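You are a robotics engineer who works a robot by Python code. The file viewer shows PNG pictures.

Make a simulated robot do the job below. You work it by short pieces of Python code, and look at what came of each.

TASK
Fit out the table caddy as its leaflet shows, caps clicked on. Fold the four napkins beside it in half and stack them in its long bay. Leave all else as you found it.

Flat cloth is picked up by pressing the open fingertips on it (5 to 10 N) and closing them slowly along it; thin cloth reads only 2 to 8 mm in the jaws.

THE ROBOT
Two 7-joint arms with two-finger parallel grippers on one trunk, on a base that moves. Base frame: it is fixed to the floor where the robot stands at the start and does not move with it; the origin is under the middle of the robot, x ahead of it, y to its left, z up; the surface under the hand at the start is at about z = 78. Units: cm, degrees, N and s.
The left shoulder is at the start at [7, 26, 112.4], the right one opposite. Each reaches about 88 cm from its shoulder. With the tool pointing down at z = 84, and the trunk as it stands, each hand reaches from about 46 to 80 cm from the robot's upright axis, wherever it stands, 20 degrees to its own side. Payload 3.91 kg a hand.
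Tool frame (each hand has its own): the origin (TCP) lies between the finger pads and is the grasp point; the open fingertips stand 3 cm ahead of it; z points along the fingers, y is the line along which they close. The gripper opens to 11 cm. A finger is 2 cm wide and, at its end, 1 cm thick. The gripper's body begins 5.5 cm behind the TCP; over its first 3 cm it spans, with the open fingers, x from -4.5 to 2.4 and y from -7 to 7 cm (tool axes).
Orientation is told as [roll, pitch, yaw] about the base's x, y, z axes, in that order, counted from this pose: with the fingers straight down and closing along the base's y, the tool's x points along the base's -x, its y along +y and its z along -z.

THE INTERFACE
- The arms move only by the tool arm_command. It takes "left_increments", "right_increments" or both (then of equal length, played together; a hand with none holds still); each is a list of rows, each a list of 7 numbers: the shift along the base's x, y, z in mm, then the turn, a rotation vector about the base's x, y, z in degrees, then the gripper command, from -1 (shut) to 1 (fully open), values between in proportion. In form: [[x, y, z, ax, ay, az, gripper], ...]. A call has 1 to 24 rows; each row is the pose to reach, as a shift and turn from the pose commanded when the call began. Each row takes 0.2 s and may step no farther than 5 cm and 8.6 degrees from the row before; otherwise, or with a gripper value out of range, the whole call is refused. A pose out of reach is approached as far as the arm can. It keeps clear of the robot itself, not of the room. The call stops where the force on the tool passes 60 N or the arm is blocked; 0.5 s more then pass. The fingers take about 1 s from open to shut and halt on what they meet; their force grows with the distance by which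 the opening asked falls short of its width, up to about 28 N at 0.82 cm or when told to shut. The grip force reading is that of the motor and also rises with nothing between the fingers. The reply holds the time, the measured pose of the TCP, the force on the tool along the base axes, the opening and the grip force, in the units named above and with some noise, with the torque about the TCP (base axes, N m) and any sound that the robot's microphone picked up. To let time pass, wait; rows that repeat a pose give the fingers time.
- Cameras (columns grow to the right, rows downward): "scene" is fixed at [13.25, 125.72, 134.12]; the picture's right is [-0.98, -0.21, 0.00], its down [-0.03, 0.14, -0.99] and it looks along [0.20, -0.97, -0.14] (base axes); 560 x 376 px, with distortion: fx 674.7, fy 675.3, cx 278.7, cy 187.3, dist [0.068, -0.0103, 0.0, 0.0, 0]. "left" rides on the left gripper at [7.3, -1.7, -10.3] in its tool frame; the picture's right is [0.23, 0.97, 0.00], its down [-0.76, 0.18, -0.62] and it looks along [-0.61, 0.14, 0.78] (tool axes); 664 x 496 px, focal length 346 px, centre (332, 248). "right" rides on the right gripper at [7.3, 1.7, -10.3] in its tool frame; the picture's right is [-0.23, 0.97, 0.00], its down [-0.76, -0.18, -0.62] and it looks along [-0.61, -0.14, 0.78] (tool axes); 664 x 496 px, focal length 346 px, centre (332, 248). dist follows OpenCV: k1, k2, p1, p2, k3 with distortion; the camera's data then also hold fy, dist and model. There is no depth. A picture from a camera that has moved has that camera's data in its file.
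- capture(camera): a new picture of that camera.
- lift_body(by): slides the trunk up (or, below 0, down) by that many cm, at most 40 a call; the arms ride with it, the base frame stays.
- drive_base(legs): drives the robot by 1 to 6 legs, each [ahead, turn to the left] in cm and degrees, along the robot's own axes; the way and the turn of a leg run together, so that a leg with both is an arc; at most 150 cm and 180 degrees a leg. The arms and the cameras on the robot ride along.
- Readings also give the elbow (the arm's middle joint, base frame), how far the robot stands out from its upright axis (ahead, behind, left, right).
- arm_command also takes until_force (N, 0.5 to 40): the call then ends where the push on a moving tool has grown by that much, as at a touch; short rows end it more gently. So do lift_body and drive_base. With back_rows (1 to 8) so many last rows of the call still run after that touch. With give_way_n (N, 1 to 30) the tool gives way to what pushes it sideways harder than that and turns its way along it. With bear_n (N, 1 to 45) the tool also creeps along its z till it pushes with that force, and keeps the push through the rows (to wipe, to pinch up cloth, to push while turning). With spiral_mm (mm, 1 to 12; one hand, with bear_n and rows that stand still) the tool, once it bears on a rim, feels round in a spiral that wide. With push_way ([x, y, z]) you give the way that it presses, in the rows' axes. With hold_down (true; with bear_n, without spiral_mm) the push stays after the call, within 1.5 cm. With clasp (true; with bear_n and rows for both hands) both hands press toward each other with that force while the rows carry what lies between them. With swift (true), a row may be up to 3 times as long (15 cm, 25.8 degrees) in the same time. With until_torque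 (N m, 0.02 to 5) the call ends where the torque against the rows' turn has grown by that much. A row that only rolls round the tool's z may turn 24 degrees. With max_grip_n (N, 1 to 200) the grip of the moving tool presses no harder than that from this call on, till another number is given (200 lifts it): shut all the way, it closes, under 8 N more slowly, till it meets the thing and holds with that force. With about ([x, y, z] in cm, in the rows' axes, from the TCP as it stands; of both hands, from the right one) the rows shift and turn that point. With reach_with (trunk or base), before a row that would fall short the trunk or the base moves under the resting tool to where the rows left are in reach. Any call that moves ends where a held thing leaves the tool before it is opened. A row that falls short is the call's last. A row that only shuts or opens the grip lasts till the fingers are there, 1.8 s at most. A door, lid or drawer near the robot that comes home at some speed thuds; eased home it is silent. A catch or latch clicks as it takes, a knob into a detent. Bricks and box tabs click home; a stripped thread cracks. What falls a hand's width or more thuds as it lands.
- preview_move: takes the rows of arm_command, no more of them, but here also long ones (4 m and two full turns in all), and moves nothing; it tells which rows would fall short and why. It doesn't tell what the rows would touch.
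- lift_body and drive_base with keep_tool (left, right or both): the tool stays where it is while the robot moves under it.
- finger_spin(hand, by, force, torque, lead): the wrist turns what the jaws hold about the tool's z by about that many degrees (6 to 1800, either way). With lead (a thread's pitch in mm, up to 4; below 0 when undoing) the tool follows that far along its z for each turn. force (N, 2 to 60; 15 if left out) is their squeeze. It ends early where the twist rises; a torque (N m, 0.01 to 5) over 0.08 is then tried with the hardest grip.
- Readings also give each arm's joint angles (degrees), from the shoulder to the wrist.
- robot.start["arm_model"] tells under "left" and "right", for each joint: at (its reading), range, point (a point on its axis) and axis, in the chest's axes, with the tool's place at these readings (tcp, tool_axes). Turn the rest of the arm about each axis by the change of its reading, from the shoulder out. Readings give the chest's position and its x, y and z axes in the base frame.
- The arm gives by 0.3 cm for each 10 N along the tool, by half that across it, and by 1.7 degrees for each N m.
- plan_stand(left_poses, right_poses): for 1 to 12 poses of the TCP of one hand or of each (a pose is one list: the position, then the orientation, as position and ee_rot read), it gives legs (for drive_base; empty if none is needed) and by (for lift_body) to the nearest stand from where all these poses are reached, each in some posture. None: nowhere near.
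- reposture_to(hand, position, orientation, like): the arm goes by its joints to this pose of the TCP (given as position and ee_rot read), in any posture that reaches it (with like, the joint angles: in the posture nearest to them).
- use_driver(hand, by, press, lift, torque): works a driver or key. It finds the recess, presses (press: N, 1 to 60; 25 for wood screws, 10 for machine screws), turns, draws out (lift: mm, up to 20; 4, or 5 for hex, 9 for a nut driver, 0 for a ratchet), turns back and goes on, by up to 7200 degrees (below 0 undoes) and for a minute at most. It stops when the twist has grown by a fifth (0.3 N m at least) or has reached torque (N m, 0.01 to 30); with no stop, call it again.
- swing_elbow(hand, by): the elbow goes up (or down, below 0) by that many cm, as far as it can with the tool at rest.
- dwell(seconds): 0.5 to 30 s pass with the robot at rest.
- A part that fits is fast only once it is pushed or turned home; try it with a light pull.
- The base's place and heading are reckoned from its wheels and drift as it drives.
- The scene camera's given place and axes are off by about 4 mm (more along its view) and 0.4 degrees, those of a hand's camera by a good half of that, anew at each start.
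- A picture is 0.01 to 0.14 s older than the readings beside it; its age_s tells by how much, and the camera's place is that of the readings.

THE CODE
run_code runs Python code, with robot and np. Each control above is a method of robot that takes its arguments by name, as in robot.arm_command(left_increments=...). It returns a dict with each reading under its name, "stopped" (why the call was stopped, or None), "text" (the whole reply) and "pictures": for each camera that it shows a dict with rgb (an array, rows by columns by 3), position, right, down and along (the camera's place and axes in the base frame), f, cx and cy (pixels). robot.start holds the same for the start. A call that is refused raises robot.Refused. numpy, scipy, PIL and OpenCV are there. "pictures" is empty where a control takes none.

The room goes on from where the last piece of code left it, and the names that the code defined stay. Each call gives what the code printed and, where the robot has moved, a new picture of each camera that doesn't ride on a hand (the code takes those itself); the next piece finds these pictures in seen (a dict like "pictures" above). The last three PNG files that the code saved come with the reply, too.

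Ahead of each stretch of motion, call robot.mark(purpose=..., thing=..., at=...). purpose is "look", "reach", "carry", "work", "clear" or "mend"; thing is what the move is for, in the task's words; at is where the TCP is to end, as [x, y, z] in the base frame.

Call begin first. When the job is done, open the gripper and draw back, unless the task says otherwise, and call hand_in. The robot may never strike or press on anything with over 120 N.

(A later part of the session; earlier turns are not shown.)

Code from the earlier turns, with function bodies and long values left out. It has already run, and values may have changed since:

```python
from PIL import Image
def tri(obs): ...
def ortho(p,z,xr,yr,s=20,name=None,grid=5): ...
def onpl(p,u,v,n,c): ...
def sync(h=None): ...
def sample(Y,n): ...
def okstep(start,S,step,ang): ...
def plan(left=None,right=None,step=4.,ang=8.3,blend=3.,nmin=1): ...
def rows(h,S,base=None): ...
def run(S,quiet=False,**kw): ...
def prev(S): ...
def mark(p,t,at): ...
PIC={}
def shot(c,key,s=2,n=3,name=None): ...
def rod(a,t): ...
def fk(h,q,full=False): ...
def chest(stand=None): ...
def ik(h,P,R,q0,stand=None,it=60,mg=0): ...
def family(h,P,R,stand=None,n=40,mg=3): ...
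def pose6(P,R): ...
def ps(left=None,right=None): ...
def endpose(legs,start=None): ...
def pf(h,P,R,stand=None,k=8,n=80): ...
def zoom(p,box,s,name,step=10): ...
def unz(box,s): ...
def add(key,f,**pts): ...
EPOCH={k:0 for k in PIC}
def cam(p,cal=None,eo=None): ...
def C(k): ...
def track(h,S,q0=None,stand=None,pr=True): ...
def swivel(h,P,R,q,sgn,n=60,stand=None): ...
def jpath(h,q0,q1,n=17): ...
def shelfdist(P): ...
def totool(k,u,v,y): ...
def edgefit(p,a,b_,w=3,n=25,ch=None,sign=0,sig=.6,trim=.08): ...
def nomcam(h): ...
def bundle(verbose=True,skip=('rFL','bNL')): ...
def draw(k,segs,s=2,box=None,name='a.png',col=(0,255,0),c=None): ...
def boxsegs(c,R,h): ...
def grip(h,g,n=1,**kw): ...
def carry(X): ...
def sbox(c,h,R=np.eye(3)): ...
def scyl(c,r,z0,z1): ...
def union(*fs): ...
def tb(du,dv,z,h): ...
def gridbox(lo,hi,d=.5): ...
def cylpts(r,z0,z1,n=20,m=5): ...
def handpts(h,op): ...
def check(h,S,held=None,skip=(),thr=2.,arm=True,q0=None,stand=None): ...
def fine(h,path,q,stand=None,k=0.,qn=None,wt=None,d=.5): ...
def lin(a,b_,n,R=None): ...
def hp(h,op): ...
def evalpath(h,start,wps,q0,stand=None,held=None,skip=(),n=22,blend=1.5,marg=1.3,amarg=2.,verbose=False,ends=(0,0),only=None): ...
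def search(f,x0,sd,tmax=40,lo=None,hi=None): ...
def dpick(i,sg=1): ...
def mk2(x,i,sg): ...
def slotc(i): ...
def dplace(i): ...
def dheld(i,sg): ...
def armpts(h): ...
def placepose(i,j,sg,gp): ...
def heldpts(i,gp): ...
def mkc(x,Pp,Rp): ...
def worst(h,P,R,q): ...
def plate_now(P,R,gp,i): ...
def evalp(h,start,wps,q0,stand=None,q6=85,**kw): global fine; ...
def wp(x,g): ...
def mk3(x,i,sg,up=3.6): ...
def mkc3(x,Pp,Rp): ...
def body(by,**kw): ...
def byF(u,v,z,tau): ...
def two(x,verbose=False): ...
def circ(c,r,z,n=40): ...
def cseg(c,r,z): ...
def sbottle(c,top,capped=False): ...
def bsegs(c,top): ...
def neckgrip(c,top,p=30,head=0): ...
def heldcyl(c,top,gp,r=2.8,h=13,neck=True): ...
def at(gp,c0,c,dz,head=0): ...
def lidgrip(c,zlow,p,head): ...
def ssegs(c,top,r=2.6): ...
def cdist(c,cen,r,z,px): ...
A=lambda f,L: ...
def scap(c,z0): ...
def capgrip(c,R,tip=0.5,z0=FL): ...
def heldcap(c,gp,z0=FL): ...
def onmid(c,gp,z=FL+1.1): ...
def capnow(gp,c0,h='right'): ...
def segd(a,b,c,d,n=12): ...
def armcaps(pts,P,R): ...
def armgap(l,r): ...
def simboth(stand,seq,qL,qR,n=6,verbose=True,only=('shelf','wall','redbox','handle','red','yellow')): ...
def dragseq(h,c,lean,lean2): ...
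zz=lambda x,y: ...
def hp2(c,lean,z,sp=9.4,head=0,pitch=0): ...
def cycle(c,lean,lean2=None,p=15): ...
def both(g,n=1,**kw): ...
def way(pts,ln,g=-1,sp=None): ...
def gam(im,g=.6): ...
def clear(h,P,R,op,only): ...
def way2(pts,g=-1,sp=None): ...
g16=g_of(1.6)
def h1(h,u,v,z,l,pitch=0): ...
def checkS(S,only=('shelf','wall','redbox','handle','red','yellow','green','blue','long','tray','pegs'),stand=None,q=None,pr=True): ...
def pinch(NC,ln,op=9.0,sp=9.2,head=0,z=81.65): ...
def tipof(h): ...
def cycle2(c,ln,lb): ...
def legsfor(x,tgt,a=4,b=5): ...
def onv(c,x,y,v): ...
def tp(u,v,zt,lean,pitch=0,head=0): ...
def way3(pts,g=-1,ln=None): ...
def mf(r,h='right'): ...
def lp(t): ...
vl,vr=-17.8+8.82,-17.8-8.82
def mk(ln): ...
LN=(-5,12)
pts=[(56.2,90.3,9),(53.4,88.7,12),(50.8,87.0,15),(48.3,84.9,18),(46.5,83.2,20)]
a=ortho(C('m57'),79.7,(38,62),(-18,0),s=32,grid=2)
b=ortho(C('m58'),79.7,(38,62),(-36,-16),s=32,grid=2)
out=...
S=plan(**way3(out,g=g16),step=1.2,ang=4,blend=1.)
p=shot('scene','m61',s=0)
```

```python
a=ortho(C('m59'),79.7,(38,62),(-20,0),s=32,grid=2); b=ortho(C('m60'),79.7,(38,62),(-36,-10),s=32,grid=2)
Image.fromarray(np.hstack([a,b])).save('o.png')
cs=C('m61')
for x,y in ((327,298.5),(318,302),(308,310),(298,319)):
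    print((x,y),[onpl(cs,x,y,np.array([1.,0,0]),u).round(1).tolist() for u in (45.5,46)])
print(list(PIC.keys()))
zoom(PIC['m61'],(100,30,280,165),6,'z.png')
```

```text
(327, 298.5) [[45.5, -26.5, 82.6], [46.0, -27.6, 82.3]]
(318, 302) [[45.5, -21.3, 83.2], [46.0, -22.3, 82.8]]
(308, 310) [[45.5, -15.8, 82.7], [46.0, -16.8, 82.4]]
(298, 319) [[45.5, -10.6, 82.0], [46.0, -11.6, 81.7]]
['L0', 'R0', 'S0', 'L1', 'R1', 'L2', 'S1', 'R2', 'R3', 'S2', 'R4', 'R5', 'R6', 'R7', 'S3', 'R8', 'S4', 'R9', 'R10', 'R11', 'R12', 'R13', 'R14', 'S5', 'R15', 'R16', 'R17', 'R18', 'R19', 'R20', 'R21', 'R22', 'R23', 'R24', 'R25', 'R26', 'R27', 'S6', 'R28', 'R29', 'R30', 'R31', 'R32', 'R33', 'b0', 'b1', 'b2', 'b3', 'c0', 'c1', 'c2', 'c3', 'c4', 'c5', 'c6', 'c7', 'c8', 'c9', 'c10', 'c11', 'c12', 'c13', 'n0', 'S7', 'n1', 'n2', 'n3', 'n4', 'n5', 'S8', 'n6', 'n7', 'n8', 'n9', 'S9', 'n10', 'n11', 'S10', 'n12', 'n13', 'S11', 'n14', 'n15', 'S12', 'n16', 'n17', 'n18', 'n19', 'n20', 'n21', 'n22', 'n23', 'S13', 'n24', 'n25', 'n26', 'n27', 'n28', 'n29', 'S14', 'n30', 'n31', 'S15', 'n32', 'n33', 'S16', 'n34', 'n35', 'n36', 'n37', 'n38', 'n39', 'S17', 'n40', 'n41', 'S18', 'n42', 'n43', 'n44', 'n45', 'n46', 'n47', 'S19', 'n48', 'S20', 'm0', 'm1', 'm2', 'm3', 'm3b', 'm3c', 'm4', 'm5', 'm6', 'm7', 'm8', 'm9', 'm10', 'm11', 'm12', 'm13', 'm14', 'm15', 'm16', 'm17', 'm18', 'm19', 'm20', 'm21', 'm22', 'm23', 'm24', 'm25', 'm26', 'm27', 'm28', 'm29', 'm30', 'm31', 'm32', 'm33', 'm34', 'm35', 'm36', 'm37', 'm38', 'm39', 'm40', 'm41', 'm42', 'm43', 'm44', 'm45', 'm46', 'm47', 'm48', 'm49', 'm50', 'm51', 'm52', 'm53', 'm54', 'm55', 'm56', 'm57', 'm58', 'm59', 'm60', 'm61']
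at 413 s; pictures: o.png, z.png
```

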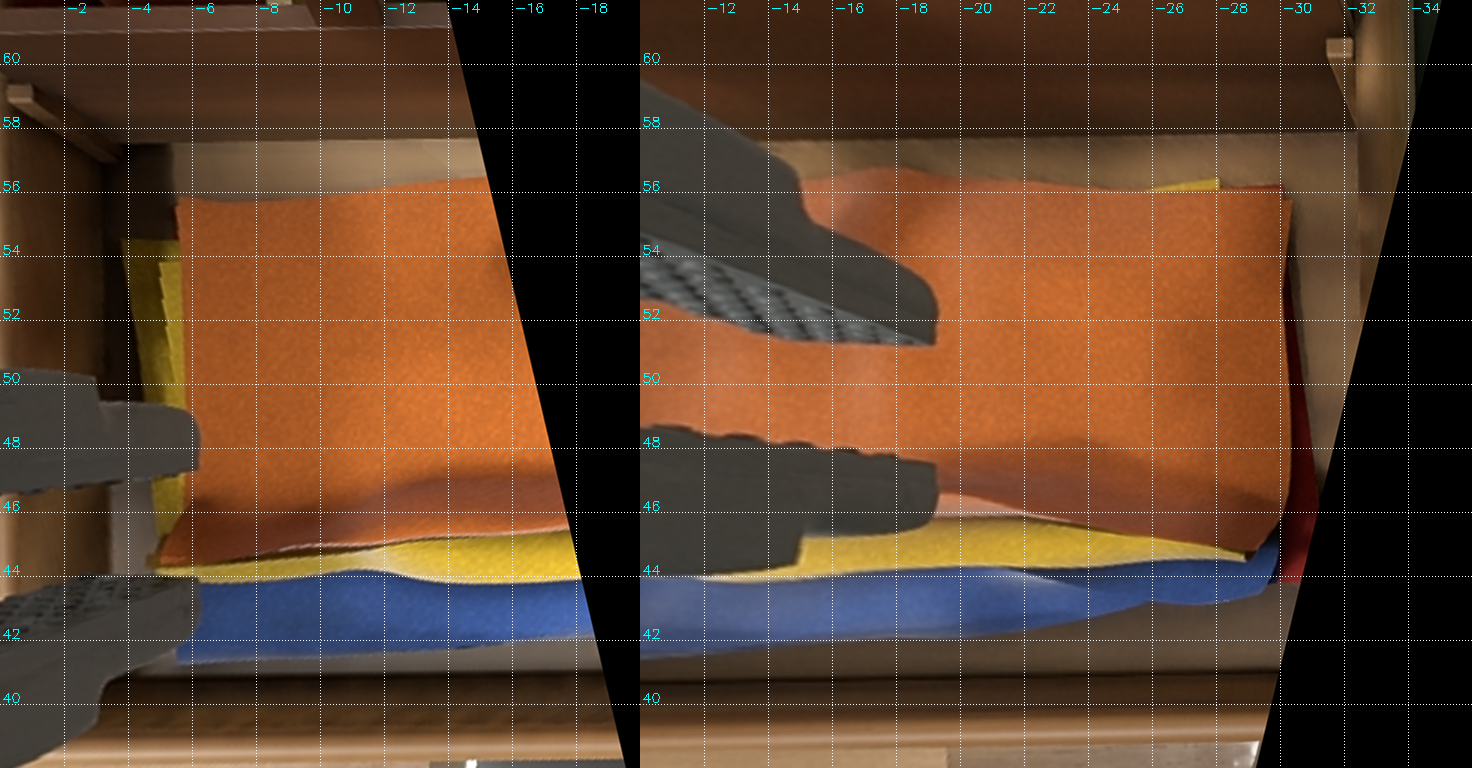

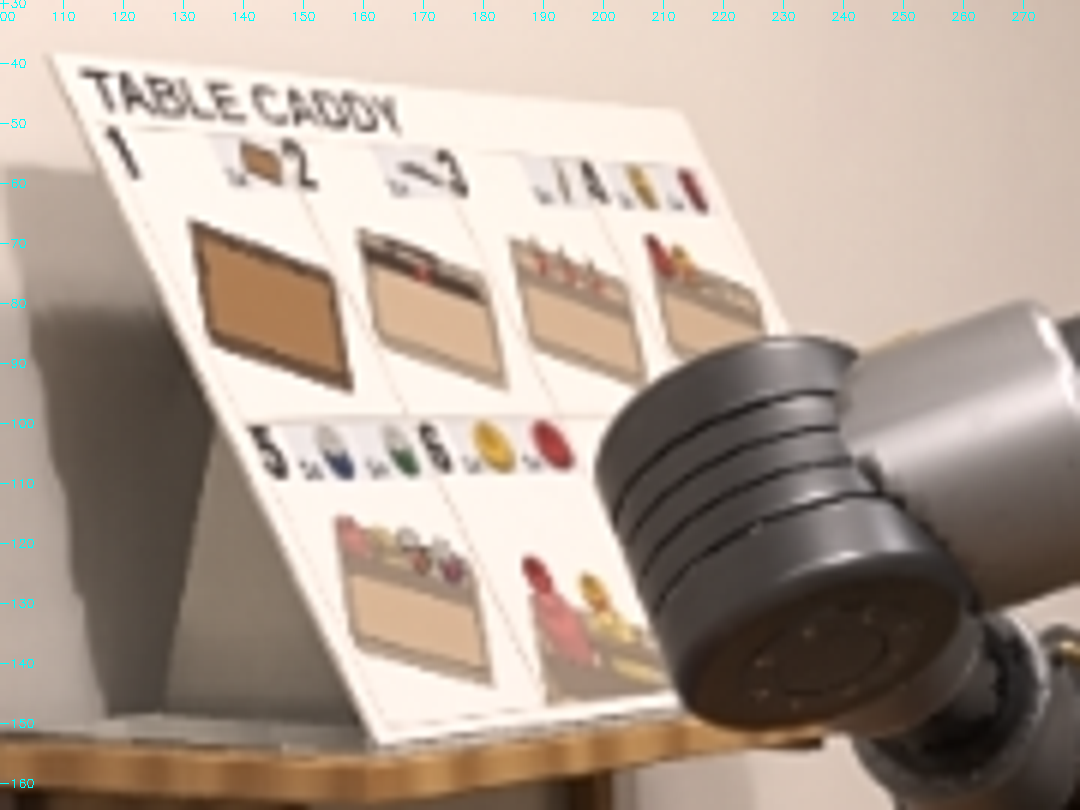

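```python
mark('clear','table caddy',tp(41,-38,102,10,0)[0])
S=plan(left=[(*tp(45,-10,96,-5,0),0.2),(*tp(41.5,-12,103,-5,0),1)],right=[(*tp(45.5,-30,96,12,0),0.2),(*tp(41.5,-37,103,10,0),1)],step=2.5); checkS(S)
pv=robot.preview_move(left_increments=rows('left',S['left']),right_increments=rows('right',S['right']))['text']; print(pv[:300])
if pv.startswith('every row'):
    r=run(S)
    shot('left','f0'); shot('right','f1'); EPOCH['f0']=EPOCH['f1']=3
    p=shot('scene','f2',s=0)
    s0=robot.start['pictures']['scene']['rgb']
    Image.fromarray(np.hstack([s0,p['rgb']])).resize((1680,564),Image.BICUBIC).save('cmp.png')
```

```text
left err 1.33 lm 1(j3) max|q6| 29 end [ 106.   25. -146.  143.  -39.  -25.  -83.] {}
right err 0.02 lm 1(j5) max|q6| 28 end [ 78.   3. -99. 133. -83. -21. 128.] {}
rows 9 arm gap 12.8 hand gap 7.7
left hand would fall short: row 8, 9 (row 8: joint 3, 4 at its end (1 is at the shoulder); short by 0.8 cm and 0.0 degrees; the last pose is in reach with the trunk moved by -35.0 cm; with reach_with the robot looks for a place from which the rows are in reach)
at 413 s; pictures: scene
```

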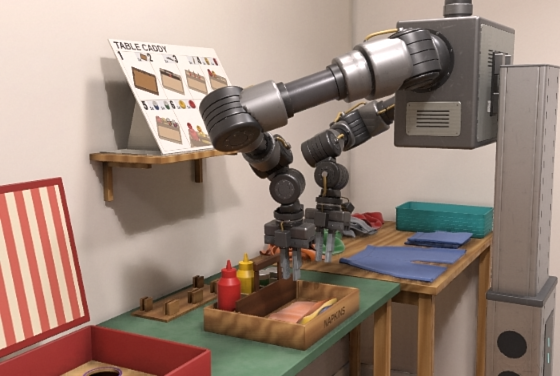

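```python
mark('clear','table caddy',tp(42,-45,99,10,0)[0])
S=plan(left=[(*tp(46,-8,95.5,-5,-2),0.2),(*tp(42,4,98,-5,-8),1)],right=[(*tp(46,-31,95.5,12,-2),0.2),(*tp(42,-45,99,10,-8),1)],step=2.5); checkS(S)
pv=robot.preview_move(left_increments=rows('left',S['left']),right_increments=rows('right',S['right']))['text']; print(pv[:300])
if pv.startswith('every row'):
    r=run(S)
    shot('left','f0'); shot('right','f1'); EPOCH['f0']=EPOCH['f1']=3
    p=shot('scene','f2',s=0)
    s0=robot.start['pictures']['scene']['rgb']
    Image.fromarray(np.hstack([s0,p['rgb']])).resize((1680,564),Image.BICUBIC).save('cmp.png')
```

```text
left err 0.01 lm 15(j4) max|q6| 28 end [  79.   69. -110.  128.  -68.  -12. -124.] {}
right err 0.01 lm 4(j5) max|q6| 28 end [ 70.  22. -96. 131. -80. -18. 106.] {}
rows 11 arm gap 13.2 hand gap 8.1
every row is in reach
t 415.6 stopped: None
  left uvz [ 42.4    4.23 101.03] rpy [ 7.9  5.  90.9] F [-0.06  0.19 -0.8 ] M [-0.04  0.01  0.  ] open 10.84 grip 0.1 elbow [ 35.47  25.26 136.5 ] q [79.9, 68.7, -110.8, 127.7, -67.6, -11.7, -123.8]
  right uvz [ 42.41 -45.56 101.98] rpy [ 7.9 -9.7 88.6] F [-0.12  0.38 -0.2 ] M [-0.06 -0.02  0.02] open 10.8 grip 0.0 elbow [ 54.24 -71.76 130.9 ] q [76.1, 21.0, -104.1, 130.8, -71.5, -18.0, 106.5]
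  | left joints allow a turn about the tool's z of: [40.0, -290.0]
  | right joints allow a turn about the tool's z of: [60.0, -270.0]
  | stops so far: 1
at 416 s; pictures: scene, f0.png, f1.png, cmp.png
```

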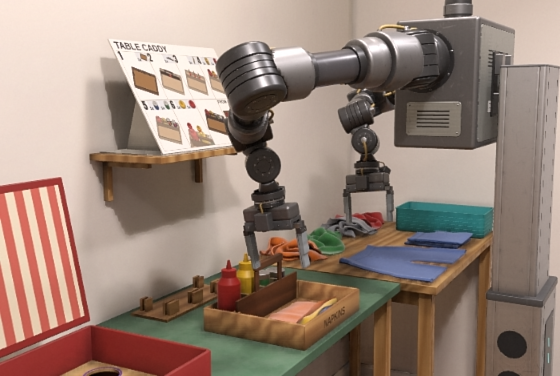

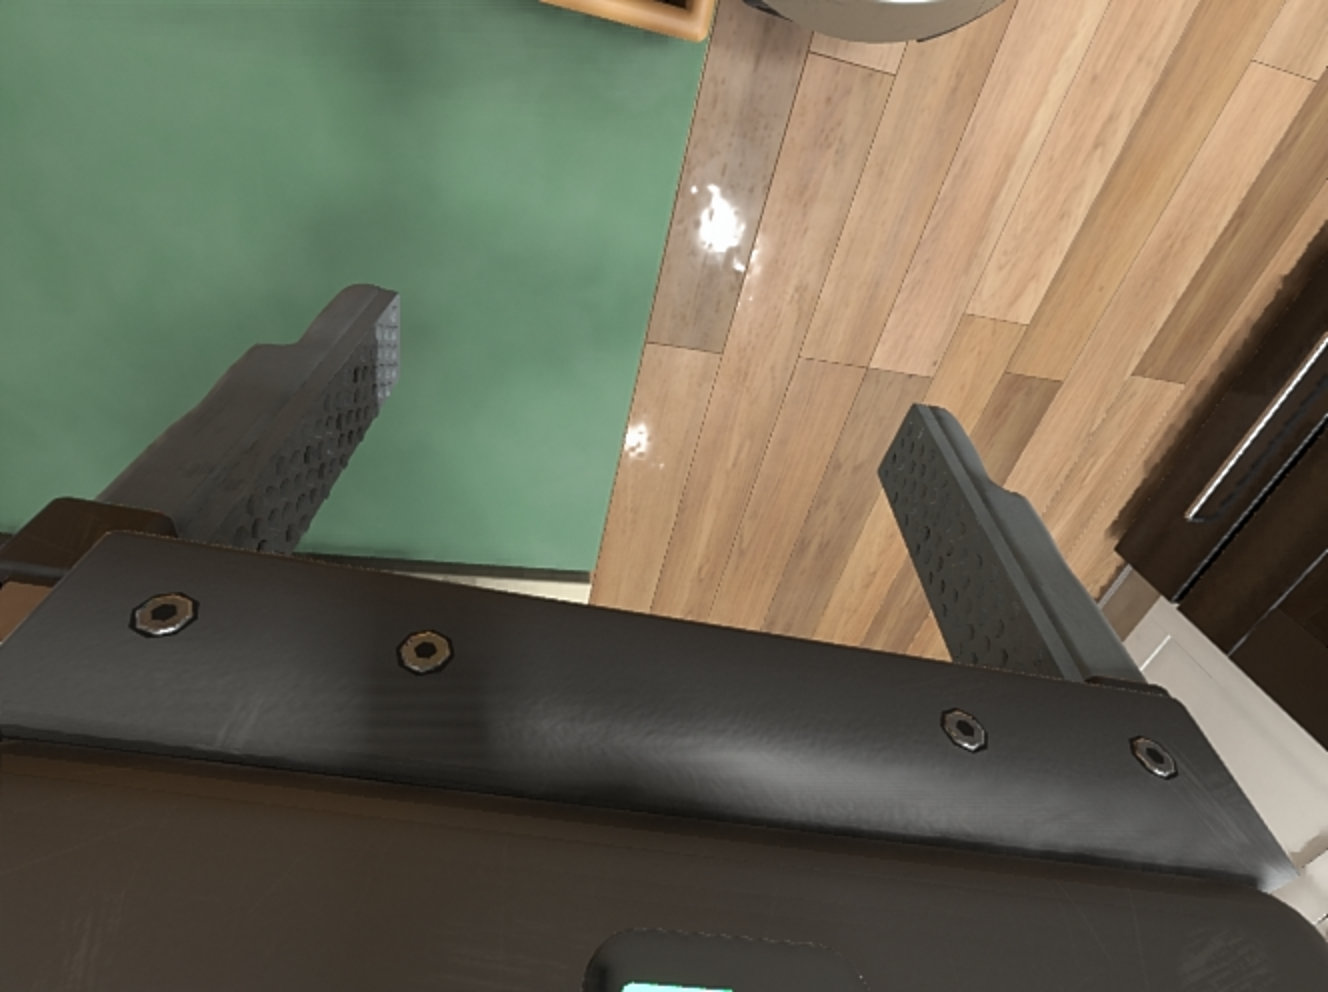

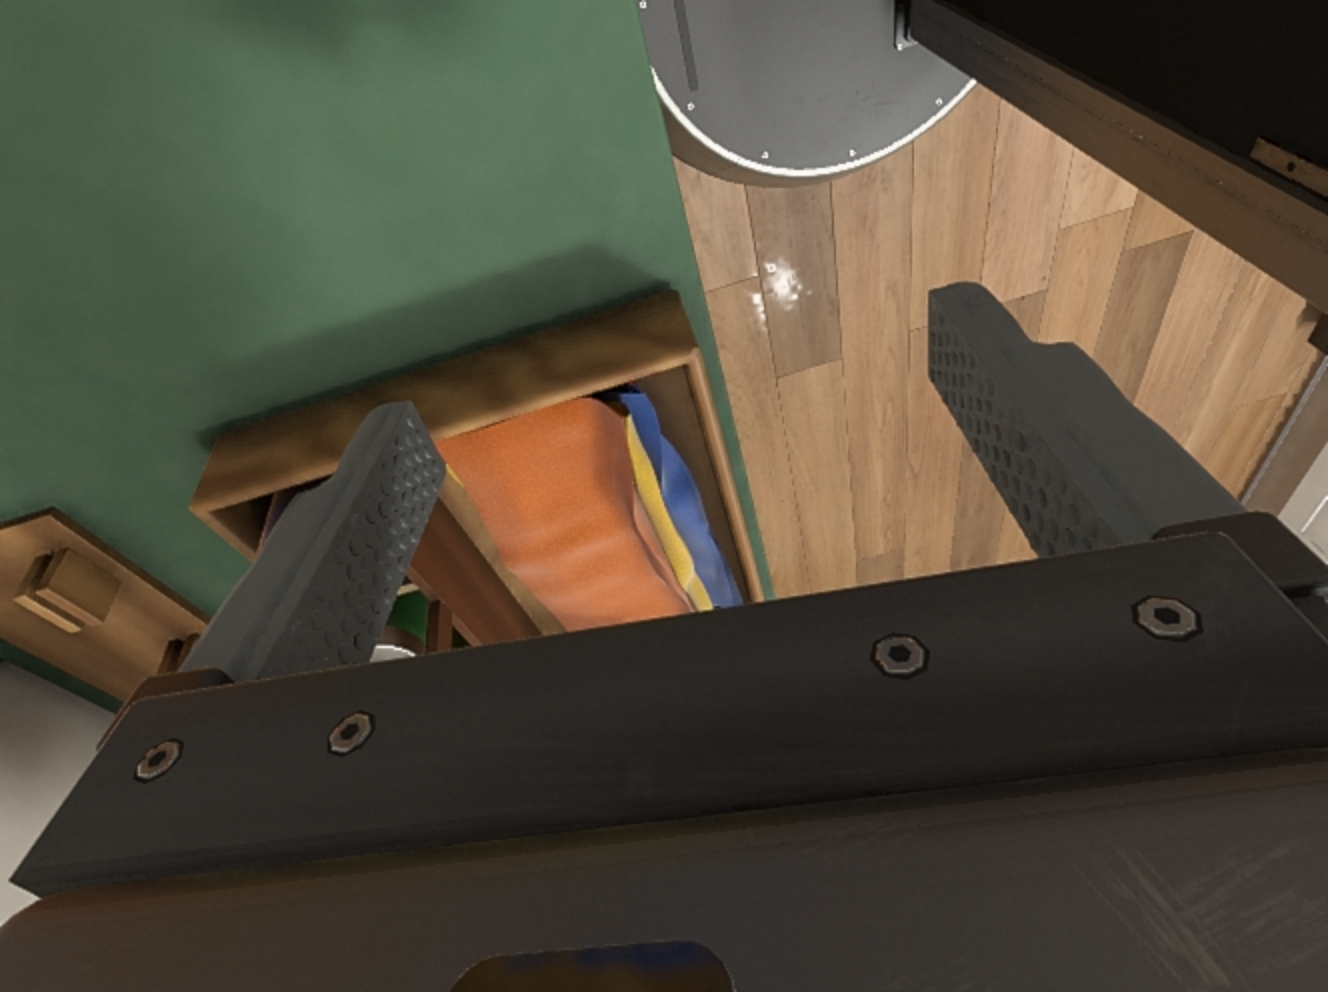

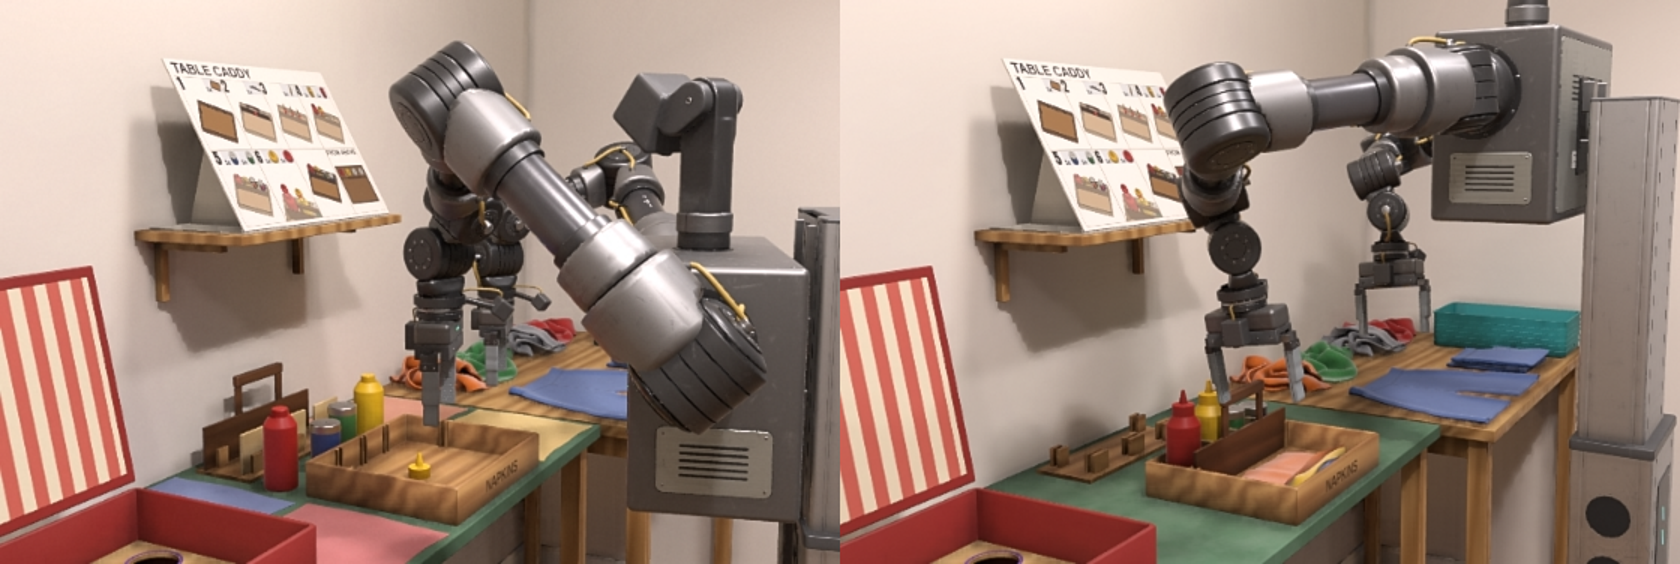

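Request:
hand_in()

```text
Handed in.
```

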